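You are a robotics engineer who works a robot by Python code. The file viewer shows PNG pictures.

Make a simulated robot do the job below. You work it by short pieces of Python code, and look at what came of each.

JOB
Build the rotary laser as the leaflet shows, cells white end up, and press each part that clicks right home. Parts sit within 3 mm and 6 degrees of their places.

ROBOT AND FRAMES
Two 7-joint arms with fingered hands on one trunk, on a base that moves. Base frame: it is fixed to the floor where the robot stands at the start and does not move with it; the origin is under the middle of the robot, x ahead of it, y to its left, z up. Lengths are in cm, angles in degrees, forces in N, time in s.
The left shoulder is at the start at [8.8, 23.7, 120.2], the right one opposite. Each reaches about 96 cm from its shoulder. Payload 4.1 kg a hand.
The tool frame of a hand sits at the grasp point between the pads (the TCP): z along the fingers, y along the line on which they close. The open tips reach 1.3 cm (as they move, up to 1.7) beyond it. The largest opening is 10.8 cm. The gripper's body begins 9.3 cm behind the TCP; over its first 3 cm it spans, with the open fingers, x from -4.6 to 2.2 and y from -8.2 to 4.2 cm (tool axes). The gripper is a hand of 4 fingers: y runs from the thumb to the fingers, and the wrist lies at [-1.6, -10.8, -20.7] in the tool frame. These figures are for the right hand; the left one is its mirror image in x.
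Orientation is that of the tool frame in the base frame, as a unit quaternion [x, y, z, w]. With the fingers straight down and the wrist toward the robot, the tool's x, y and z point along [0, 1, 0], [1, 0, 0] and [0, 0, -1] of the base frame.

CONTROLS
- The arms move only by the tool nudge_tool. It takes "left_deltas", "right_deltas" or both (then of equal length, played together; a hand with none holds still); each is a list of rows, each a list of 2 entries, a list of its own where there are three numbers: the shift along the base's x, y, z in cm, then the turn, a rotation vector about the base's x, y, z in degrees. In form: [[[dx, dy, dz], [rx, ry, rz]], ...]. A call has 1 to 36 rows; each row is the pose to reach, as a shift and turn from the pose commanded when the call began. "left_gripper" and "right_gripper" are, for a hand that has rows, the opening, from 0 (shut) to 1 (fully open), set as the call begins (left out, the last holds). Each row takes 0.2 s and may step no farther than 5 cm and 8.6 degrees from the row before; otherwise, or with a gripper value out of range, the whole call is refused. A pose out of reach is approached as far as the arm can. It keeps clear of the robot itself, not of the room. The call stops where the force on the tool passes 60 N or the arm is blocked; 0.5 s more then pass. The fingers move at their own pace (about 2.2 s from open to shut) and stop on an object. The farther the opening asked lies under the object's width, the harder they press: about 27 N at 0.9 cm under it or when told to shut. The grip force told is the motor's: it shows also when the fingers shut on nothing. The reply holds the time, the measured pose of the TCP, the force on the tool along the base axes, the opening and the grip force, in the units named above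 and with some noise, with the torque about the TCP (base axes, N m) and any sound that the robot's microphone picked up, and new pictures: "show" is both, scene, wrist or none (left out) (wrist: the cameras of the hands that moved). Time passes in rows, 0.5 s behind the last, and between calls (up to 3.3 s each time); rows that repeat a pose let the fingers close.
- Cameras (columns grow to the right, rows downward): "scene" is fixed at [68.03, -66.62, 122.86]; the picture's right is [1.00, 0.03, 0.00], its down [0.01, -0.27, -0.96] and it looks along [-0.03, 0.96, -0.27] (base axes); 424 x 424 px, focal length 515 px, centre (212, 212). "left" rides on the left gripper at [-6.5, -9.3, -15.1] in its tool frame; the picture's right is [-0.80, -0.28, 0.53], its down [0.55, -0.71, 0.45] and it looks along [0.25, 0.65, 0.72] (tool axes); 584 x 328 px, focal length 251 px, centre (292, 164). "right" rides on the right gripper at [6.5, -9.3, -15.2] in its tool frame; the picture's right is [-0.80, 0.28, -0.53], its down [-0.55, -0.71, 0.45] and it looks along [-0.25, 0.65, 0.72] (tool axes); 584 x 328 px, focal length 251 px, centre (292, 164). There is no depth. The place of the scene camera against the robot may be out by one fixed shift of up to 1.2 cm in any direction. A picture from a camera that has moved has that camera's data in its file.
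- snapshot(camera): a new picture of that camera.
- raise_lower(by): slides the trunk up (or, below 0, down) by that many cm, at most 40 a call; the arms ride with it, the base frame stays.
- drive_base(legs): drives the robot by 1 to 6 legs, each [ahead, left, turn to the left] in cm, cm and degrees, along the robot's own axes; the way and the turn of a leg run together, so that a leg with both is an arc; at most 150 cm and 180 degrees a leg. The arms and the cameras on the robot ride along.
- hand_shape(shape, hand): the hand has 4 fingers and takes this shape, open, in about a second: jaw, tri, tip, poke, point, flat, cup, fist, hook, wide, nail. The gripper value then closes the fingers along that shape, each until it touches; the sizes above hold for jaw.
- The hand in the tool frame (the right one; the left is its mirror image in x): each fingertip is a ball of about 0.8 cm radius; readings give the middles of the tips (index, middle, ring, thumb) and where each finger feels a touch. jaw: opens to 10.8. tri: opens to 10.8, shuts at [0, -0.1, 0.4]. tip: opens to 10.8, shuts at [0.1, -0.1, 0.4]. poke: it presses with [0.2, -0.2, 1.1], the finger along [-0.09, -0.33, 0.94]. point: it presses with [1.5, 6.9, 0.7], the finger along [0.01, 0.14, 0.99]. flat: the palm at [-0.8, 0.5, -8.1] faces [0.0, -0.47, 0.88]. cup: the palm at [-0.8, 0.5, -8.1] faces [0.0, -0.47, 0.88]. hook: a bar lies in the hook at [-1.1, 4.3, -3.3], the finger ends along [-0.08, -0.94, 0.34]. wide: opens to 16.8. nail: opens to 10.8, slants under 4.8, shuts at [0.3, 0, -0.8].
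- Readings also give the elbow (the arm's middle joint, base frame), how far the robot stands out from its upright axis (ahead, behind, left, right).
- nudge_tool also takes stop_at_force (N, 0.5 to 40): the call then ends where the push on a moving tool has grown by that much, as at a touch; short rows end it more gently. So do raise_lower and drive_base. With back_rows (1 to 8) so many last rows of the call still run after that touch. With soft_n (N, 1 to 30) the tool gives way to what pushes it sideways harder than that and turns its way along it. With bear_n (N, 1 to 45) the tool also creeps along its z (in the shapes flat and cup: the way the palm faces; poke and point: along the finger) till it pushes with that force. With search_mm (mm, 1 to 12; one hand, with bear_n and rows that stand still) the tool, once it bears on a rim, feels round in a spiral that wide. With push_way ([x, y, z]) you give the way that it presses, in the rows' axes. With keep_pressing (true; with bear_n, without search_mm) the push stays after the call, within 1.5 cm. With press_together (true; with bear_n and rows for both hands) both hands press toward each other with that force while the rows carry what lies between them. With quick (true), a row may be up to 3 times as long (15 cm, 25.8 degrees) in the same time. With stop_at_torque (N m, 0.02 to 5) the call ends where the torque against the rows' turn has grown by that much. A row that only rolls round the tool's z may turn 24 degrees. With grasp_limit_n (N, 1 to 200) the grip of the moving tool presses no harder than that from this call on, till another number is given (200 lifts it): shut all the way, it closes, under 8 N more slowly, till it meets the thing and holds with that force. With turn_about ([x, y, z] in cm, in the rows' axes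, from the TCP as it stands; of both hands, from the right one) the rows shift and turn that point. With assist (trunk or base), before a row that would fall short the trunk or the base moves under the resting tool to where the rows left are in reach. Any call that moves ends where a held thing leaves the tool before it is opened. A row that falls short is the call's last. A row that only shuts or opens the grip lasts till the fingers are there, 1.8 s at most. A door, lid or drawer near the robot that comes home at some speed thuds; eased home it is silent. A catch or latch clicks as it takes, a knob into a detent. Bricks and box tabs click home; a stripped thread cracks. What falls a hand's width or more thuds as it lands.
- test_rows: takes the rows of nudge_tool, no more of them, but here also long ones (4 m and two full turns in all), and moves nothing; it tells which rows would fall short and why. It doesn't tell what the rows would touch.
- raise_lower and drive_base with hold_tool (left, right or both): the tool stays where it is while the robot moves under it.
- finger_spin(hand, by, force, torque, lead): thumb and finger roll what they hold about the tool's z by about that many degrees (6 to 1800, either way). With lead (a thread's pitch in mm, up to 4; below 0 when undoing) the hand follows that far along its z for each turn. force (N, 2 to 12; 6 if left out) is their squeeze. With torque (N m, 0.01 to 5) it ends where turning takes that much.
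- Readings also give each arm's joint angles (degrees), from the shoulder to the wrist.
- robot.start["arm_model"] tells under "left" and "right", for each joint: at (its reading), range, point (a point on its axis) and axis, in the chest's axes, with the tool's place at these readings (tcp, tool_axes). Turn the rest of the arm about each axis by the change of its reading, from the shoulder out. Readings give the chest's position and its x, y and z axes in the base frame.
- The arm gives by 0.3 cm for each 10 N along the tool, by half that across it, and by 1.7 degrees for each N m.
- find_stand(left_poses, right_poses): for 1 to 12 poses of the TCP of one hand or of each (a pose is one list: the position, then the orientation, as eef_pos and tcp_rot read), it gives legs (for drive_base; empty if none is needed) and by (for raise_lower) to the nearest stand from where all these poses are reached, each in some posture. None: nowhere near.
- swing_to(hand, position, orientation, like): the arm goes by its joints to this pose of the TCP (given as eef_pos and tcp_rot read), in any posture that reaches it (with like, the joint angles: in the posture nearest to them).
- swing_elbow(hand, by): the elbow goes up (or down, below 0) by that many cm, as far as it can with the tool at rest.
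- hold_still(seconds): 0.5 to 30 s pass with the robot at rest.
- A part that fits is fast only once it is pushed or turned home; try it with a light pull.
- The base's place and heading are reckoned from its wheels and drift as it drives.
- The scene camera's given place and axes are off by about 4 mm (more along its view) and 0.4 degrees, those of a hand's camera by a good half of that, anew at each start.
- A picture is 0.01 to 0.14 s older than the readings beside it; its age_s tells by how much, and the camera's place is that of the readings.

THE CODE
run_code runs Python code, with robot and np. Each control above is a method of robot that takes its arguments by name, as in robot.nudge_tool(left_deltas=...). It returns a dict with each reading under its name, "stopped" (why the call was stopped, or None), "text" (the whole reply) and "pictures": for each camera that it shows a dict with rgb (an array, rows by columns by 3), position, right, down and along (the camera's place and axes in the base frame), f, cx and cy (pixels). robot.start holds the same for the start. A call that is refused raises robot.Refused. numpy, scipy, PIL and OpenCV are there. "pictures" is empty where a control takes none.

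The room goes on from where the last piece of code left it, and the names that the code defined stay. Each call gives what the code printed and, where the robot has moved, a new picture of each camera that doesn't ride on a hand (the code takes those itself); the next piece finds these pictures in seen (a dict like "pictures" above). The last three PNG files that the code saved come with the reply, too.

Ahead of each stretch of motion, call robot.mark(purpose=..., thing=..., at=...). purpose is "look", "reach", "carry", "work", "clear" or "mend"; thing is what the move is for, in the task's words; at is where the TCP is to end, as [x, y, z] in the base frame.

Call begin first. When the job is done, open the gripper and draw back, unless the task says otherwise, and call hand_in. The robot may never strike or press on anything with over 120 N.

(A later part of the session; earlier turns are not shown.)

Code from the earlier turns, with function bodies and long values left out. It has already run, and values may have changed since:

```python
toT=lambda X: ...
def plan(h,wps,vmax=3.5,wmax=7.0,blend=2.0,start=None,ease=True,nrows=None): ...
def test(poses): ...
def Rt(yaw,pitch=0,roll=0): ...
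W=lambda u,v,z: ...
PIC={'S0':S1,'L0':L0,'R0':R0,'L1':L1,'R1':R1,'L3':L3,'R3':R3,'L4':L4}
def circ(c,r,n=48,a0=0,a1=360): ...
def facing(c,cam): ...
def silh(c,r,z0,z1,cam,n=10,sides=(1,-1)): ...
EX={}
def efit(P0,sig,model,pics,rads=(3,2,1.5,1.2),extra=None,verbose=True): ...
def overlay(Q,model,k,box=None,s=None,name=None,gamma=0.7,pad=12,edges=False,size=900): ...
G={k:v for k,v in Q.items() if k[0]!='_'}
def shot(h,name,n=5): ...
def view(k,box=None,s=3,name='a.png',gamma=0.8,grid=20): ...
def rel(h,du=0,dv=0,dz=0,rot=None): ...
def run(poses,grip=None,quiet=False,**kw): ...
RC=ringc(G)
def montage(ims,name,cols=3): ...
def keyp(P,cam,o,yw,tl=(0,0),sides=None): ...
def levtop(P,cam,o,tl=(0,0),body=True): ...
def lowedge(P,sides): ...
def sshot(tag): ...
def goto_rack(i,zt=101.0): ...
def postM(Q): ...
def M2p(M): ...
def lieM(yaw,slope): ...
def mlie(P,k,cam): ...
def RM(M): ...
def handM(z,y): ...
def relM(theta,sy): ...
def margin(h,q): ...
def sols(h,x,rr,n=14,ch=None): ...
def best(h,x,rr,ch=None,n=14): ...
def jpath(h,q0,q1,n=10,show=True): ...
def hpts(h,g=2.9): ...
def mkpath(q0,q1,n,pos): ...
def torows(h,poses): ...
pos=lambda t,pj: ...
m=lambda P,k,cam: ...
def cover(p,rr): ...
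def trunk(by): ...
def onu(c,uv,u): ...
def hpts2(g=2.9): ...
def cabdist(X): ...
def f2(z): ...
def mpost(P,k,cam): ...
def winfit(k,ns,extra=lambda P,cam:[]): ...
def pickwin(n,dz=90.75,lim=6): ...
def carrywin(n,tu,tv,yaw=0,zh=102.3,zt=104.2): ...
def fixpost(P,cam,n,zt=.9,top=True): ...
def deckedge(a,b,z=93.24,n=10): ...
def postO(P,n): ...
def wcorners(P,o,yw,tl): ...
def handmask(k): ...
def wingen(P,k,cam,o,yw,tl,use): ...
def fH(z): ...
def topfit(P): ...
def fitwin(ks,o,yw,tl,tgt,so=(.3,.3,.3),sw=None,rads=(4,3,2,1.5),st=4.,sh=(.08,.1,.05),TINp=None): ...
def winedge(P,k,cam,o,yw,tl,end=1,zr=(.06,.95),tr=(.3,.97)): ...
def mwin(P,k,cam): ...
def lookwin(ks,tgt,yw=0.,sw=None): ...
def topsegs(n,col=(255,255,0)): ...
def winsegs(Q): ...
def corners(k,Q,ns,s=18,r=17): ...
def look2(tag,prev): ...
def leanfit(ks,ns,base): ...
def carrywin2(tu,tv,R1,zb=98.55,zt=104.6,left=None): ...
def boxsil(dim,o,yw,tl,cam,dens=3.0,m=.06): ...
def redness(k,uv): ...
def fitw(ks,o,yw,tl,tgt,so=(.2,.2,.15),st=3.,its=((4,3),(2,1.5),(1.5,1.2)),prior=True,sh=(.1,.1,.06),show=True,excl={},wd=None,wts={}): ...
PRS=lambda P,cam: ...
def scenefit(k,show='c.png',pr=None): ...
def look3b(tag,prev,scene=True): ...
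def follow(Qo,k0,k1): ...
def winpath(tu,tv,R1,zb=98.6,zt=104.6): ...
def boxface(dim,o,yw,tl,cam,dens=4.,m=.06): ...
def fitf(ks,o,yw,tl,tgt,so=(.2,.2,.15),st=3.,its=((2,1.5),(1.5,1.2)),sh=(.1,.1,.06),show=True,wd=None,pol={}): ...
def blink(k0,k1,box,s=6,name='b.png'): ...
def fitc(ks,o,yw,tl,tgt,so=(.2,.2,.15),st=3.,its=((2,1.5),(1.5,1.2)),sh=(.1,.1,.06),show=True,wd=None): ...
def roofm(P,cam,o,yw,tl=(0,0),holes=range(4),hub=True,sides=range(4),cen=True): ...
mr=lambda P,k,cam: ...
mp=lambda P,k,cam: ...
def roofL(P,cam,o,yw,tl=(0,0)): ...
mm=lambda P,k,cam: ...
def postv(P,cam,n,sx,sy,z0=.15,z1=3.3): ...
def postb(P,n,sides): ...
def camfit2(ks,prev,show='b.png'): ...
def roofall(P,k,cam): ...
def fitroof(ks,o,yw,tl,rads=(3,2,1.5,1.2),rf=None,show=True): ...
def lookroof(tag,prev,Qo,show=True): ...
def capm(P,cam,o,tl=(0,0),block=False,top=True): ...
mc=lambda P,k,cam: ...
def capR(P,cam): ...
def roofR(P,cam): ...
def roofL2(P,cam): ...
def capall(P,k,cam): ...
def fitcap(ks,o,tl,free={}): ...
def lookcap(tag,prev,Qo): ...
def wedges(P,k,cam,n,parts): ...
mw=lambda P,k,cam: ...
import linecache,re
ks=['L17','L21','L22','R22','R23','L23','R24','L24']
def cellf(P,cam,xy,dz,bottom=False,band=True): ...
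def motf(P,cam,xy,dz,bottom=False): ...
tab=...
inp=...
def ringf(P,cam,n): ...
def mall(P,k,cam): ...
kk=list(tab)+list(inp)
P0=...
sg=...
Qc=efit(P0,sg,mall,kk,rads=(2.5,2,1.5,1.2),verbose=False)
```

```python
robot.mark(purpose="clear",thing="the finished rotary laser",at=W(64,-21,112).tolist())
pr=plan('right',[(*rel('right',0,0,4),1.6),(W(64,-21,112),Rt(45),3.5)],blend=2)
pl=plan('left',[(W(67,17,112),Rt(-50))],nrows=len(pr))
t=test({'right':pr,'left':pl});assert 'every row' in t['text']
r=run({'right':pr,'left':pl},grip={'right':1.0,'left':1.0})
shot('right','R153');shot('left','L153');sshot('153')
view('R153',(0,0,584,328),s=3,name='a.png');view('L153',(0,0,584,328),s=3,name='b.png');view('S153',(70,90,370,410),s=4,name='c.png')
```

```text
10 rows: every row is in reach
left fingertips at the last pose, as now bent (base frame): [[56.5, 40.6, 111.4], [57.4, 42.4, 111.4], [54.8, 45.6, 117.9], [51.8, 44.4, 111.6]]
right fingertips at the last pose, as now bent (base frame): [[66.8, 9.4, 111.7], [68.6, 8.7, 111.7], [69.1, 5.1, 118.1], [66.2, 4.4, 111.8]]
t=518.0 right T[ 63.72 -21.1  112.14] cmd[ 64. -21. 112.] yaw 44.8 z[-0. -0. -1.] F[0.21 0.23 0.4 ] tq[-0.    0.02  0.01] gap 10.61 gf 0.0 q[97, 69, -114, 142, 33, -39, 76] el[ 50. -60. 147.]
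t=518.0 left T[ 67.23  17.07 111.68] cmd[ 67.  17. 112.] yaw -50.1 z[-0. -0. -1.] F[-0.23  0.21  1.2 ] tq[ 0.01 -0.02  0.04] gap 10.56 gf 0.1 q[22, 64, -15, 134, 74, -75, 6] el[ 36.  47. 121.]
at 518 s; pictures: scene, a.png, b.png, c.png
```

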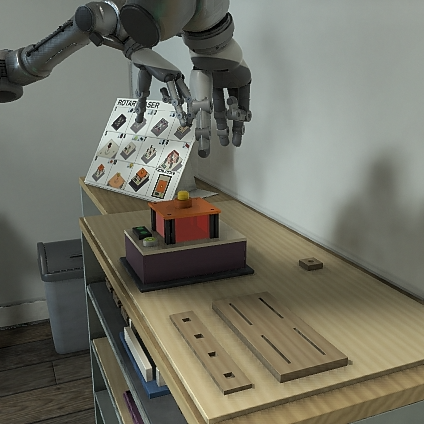

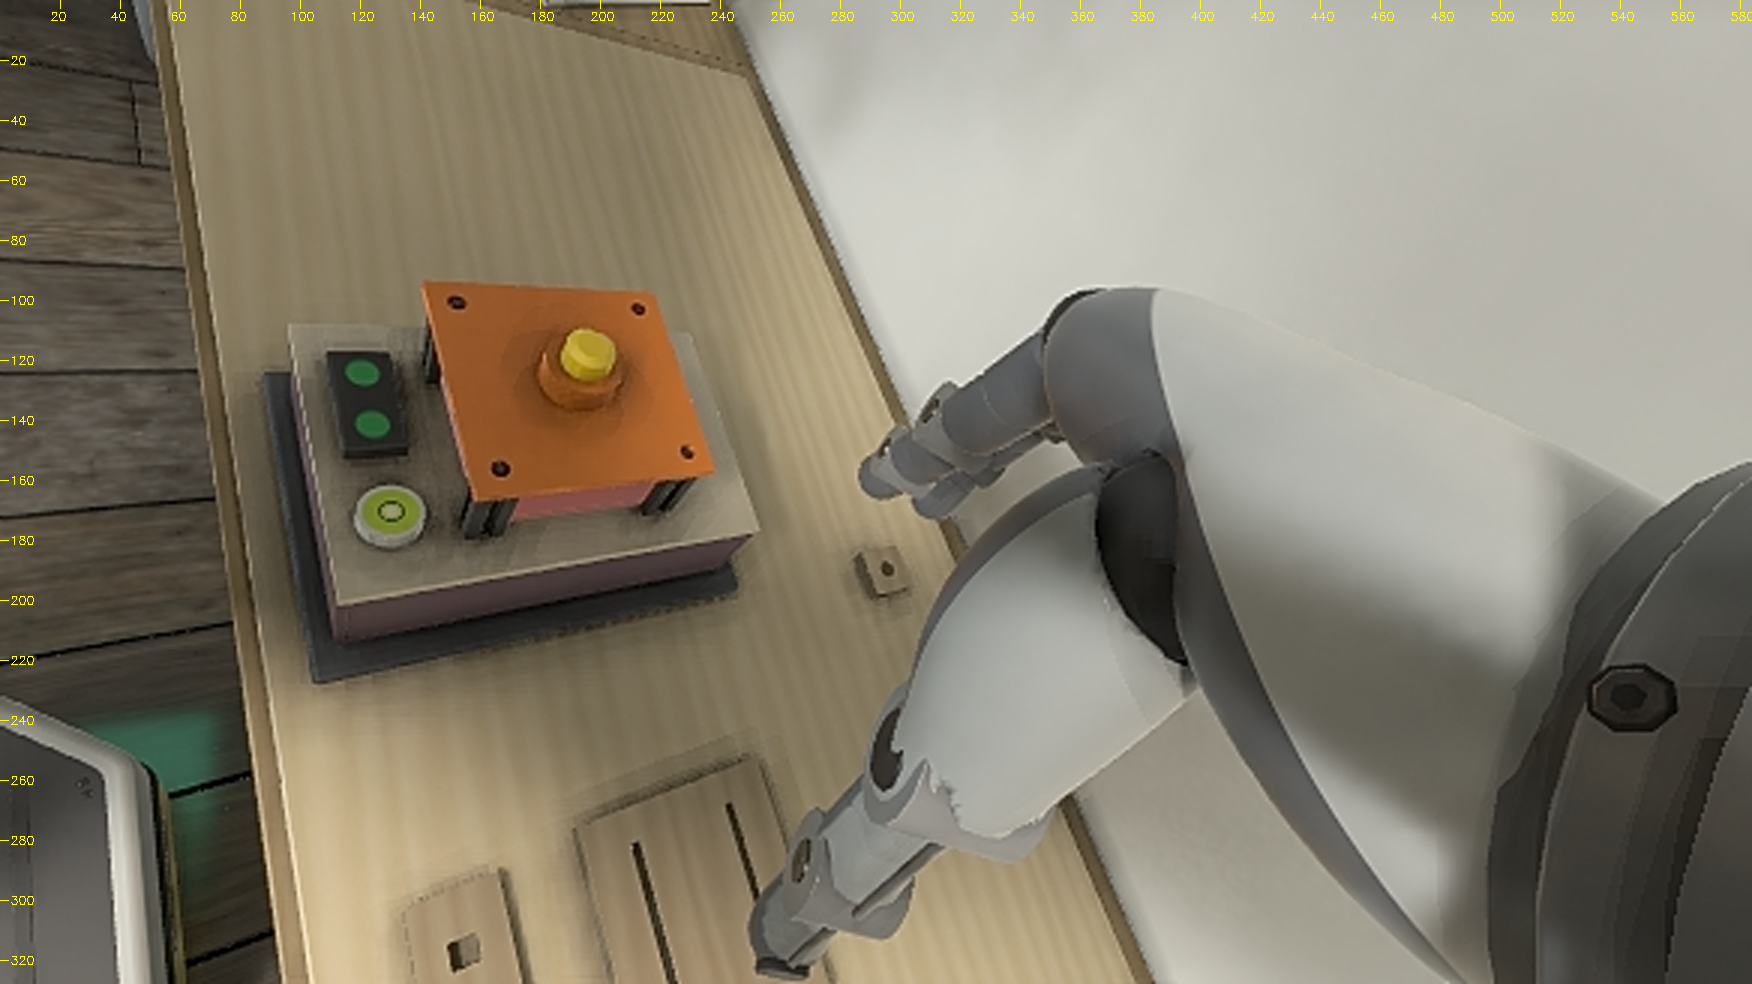

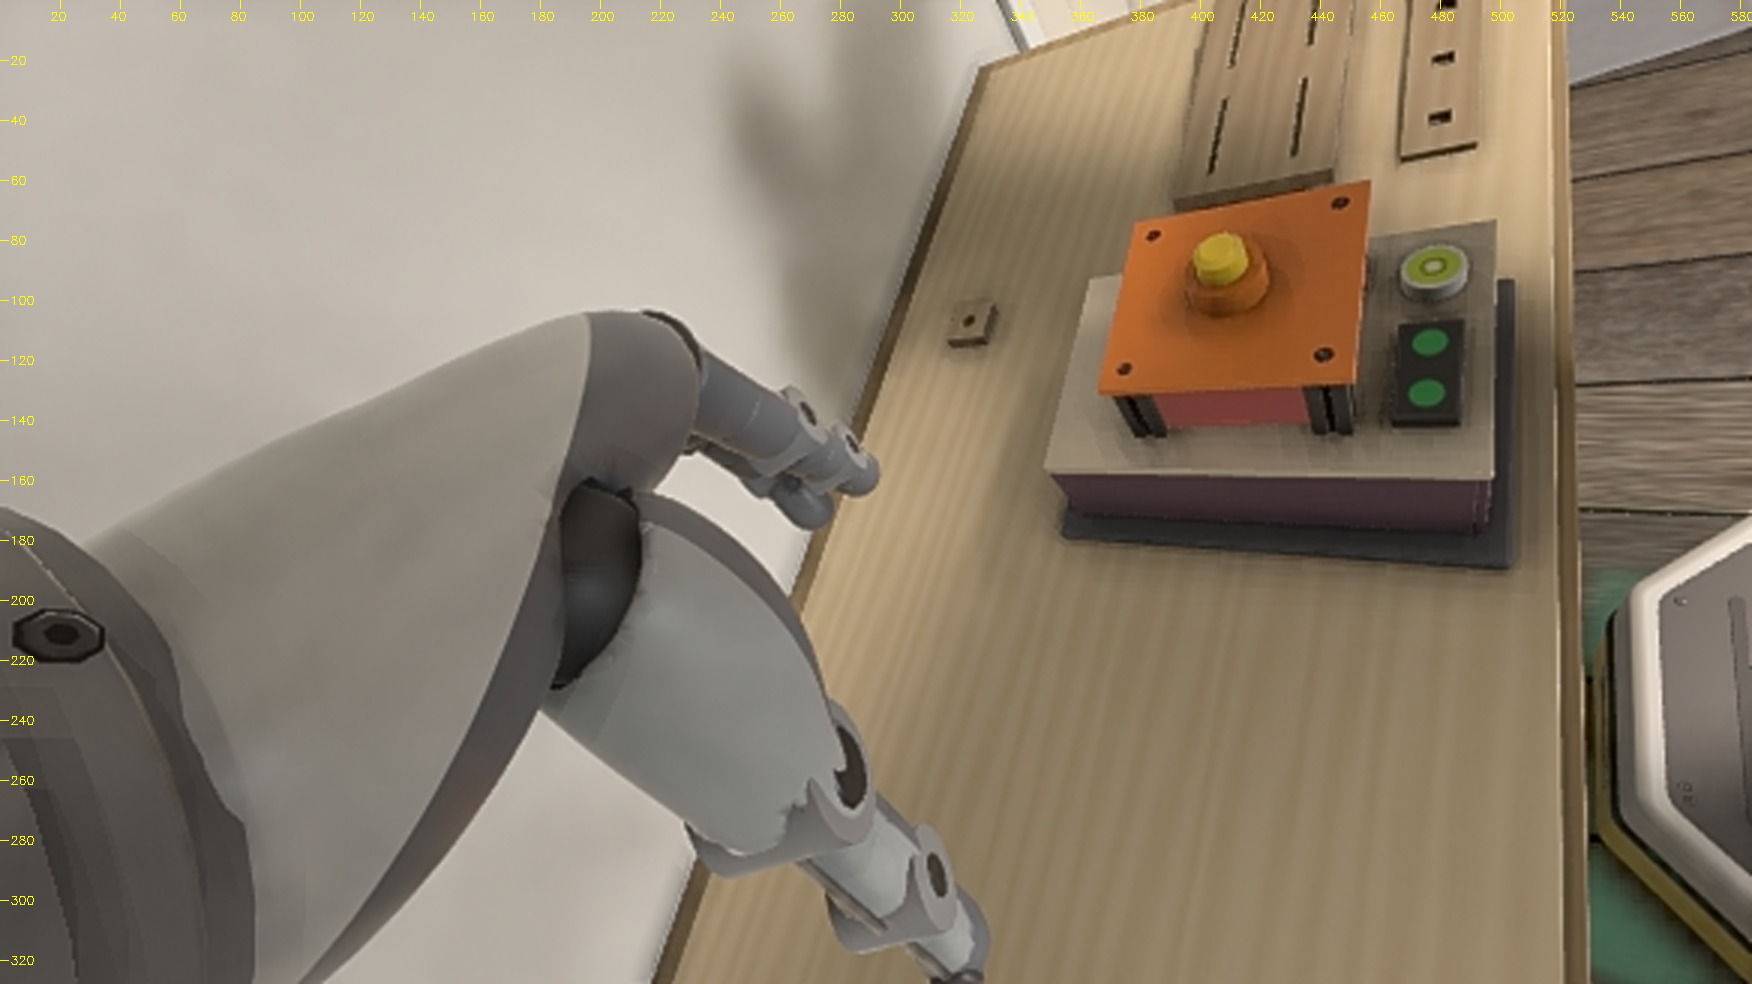

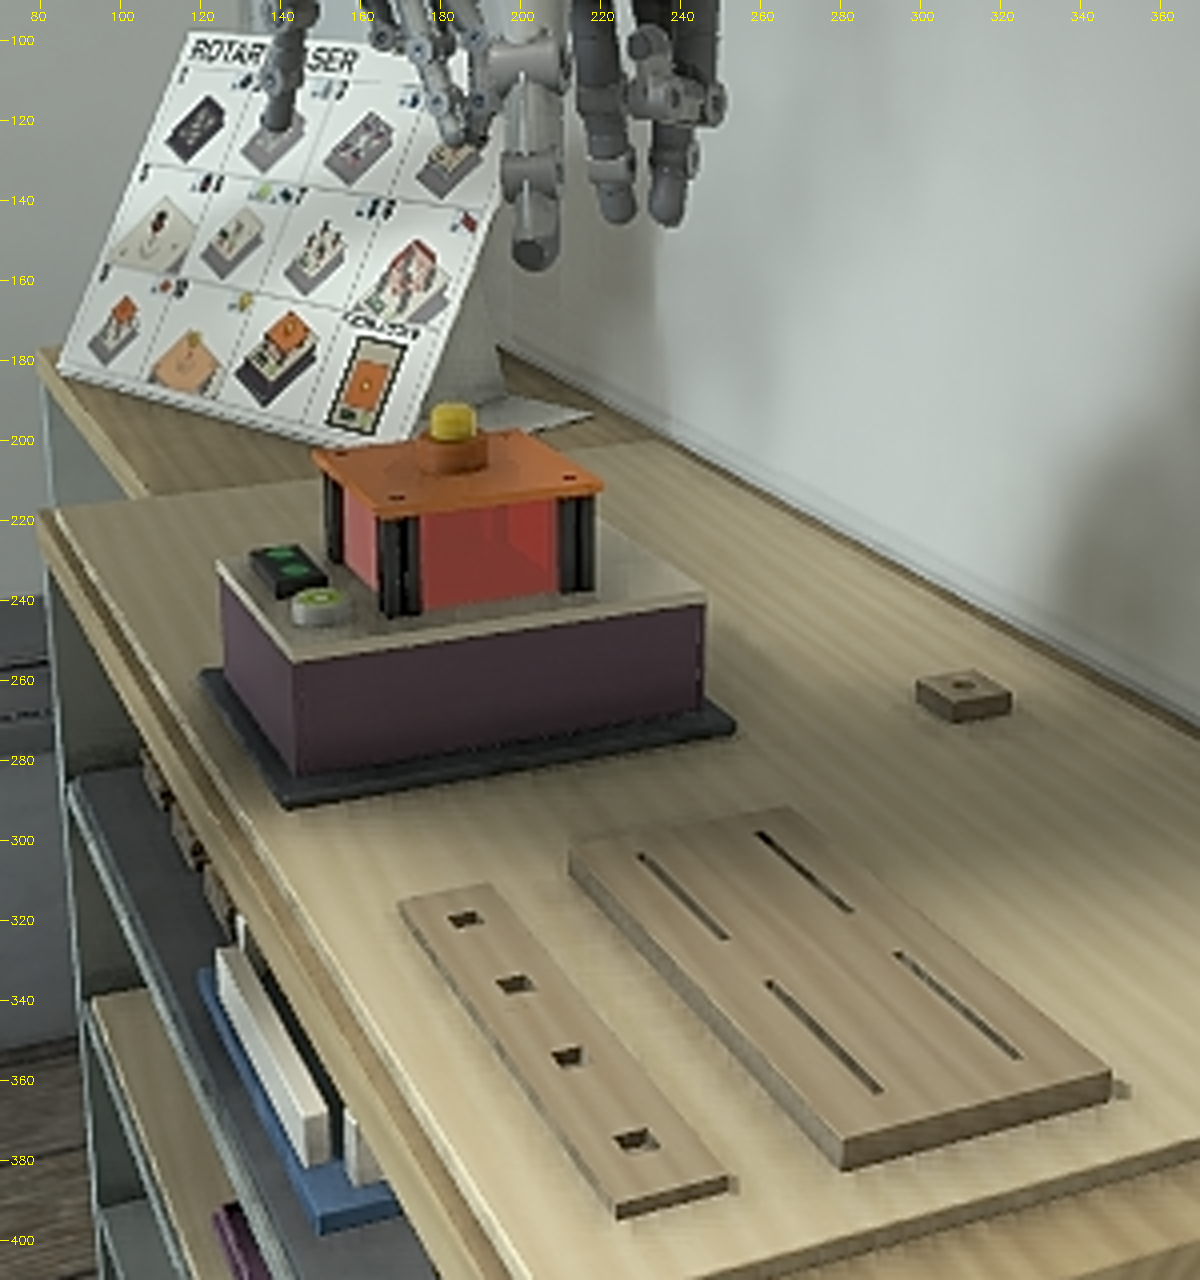

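```python
def mfin(P,k,cam):
    L=roofm(P,cam,P['rz'],P['rzy'],P['rzt'],holes=range(4) if k[0]!='S' else [],hub=False,cen=False,sides=(0,1,2,3) if k[0]!='S' else (3,))
    L+=keyp(P,cam,P['keyo'],-0.3)+levtop(P,cam,P['levo'])+lowedge(P,(1,) if k[0]=='L' else (3,))
    L+=capm(P,cam,P['capo'],top=k[0]!='S')
    L+=[deckedge((54.84,1.7),(54.84,-10.8),n=14)] if k[0]!='R' else [deckedge((55,1.9),(59,1.9),n=6),deckedge((73.84,-10.9),(73.84,1.5),n=12)]
    return L
ks=['R153','L153','S153']
Qf=efit({**G,'rzy':0.,'rzt':np.zeros(2),'levo':np.array([57.02,-8.0,94.22]),'capo':np.array([64.33,-4.6,100.7]),'exR153':np.zeros(6),'exL153':np.zeros(6)},{'rz':.3,'rzy':2.,'rzt':2.,'keyo':.3,'levo':.3,'capo':.3,'exR153':[.1]*3+[.12]*3,'exL153':[.1]*3+[.12]*3},mfin,ks,rads=(3,2,1.5,1.2))
montage([overlay(Qf,mfin,k,size=620,pad=8) for k in ks],'a.png')
```

```text
edges 757 median |res| px 0.17
   rz [64.32 -4.6  98.35] +- [0.02 0.02 0.02]
   rzy 0.36 +- 0.14
   rzt [-0.12  0.04] +- [0.2  0.18]
   keyo [57.04 -2.62 94.11] +- [0.02 0.02 0.02]
   levo [57.04 -8.03 94.21] +- [0.02 0.03 0.02]
   capo [ 64.33  -4.6  100.77] +- [0.02 0.03 0.02]
   exR153 [ 0.03 -0.01  0.01 -0.03  0.02  0.  ] +- [0.06 0.06 0.05 0.09 0.08 0.09]
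   exL153 [ 0.05  0.05  0.04 -0.04  0.04  0.09] +- [0.06 0.06 0.06 0.09 0.09 0.09]
at 518 s; pictures: a.png
```

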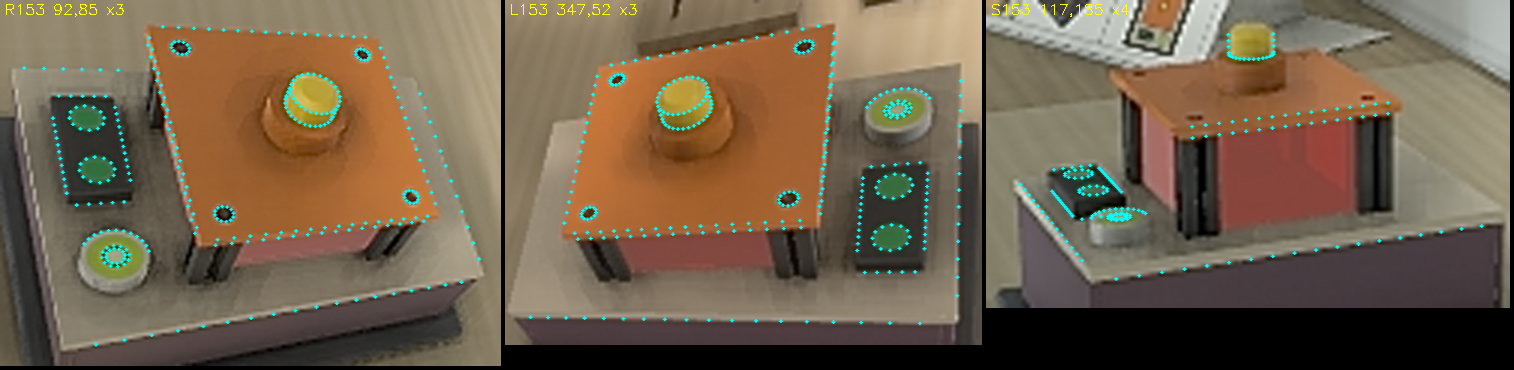

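Request:
hand_in()

```text
Handed in.
```

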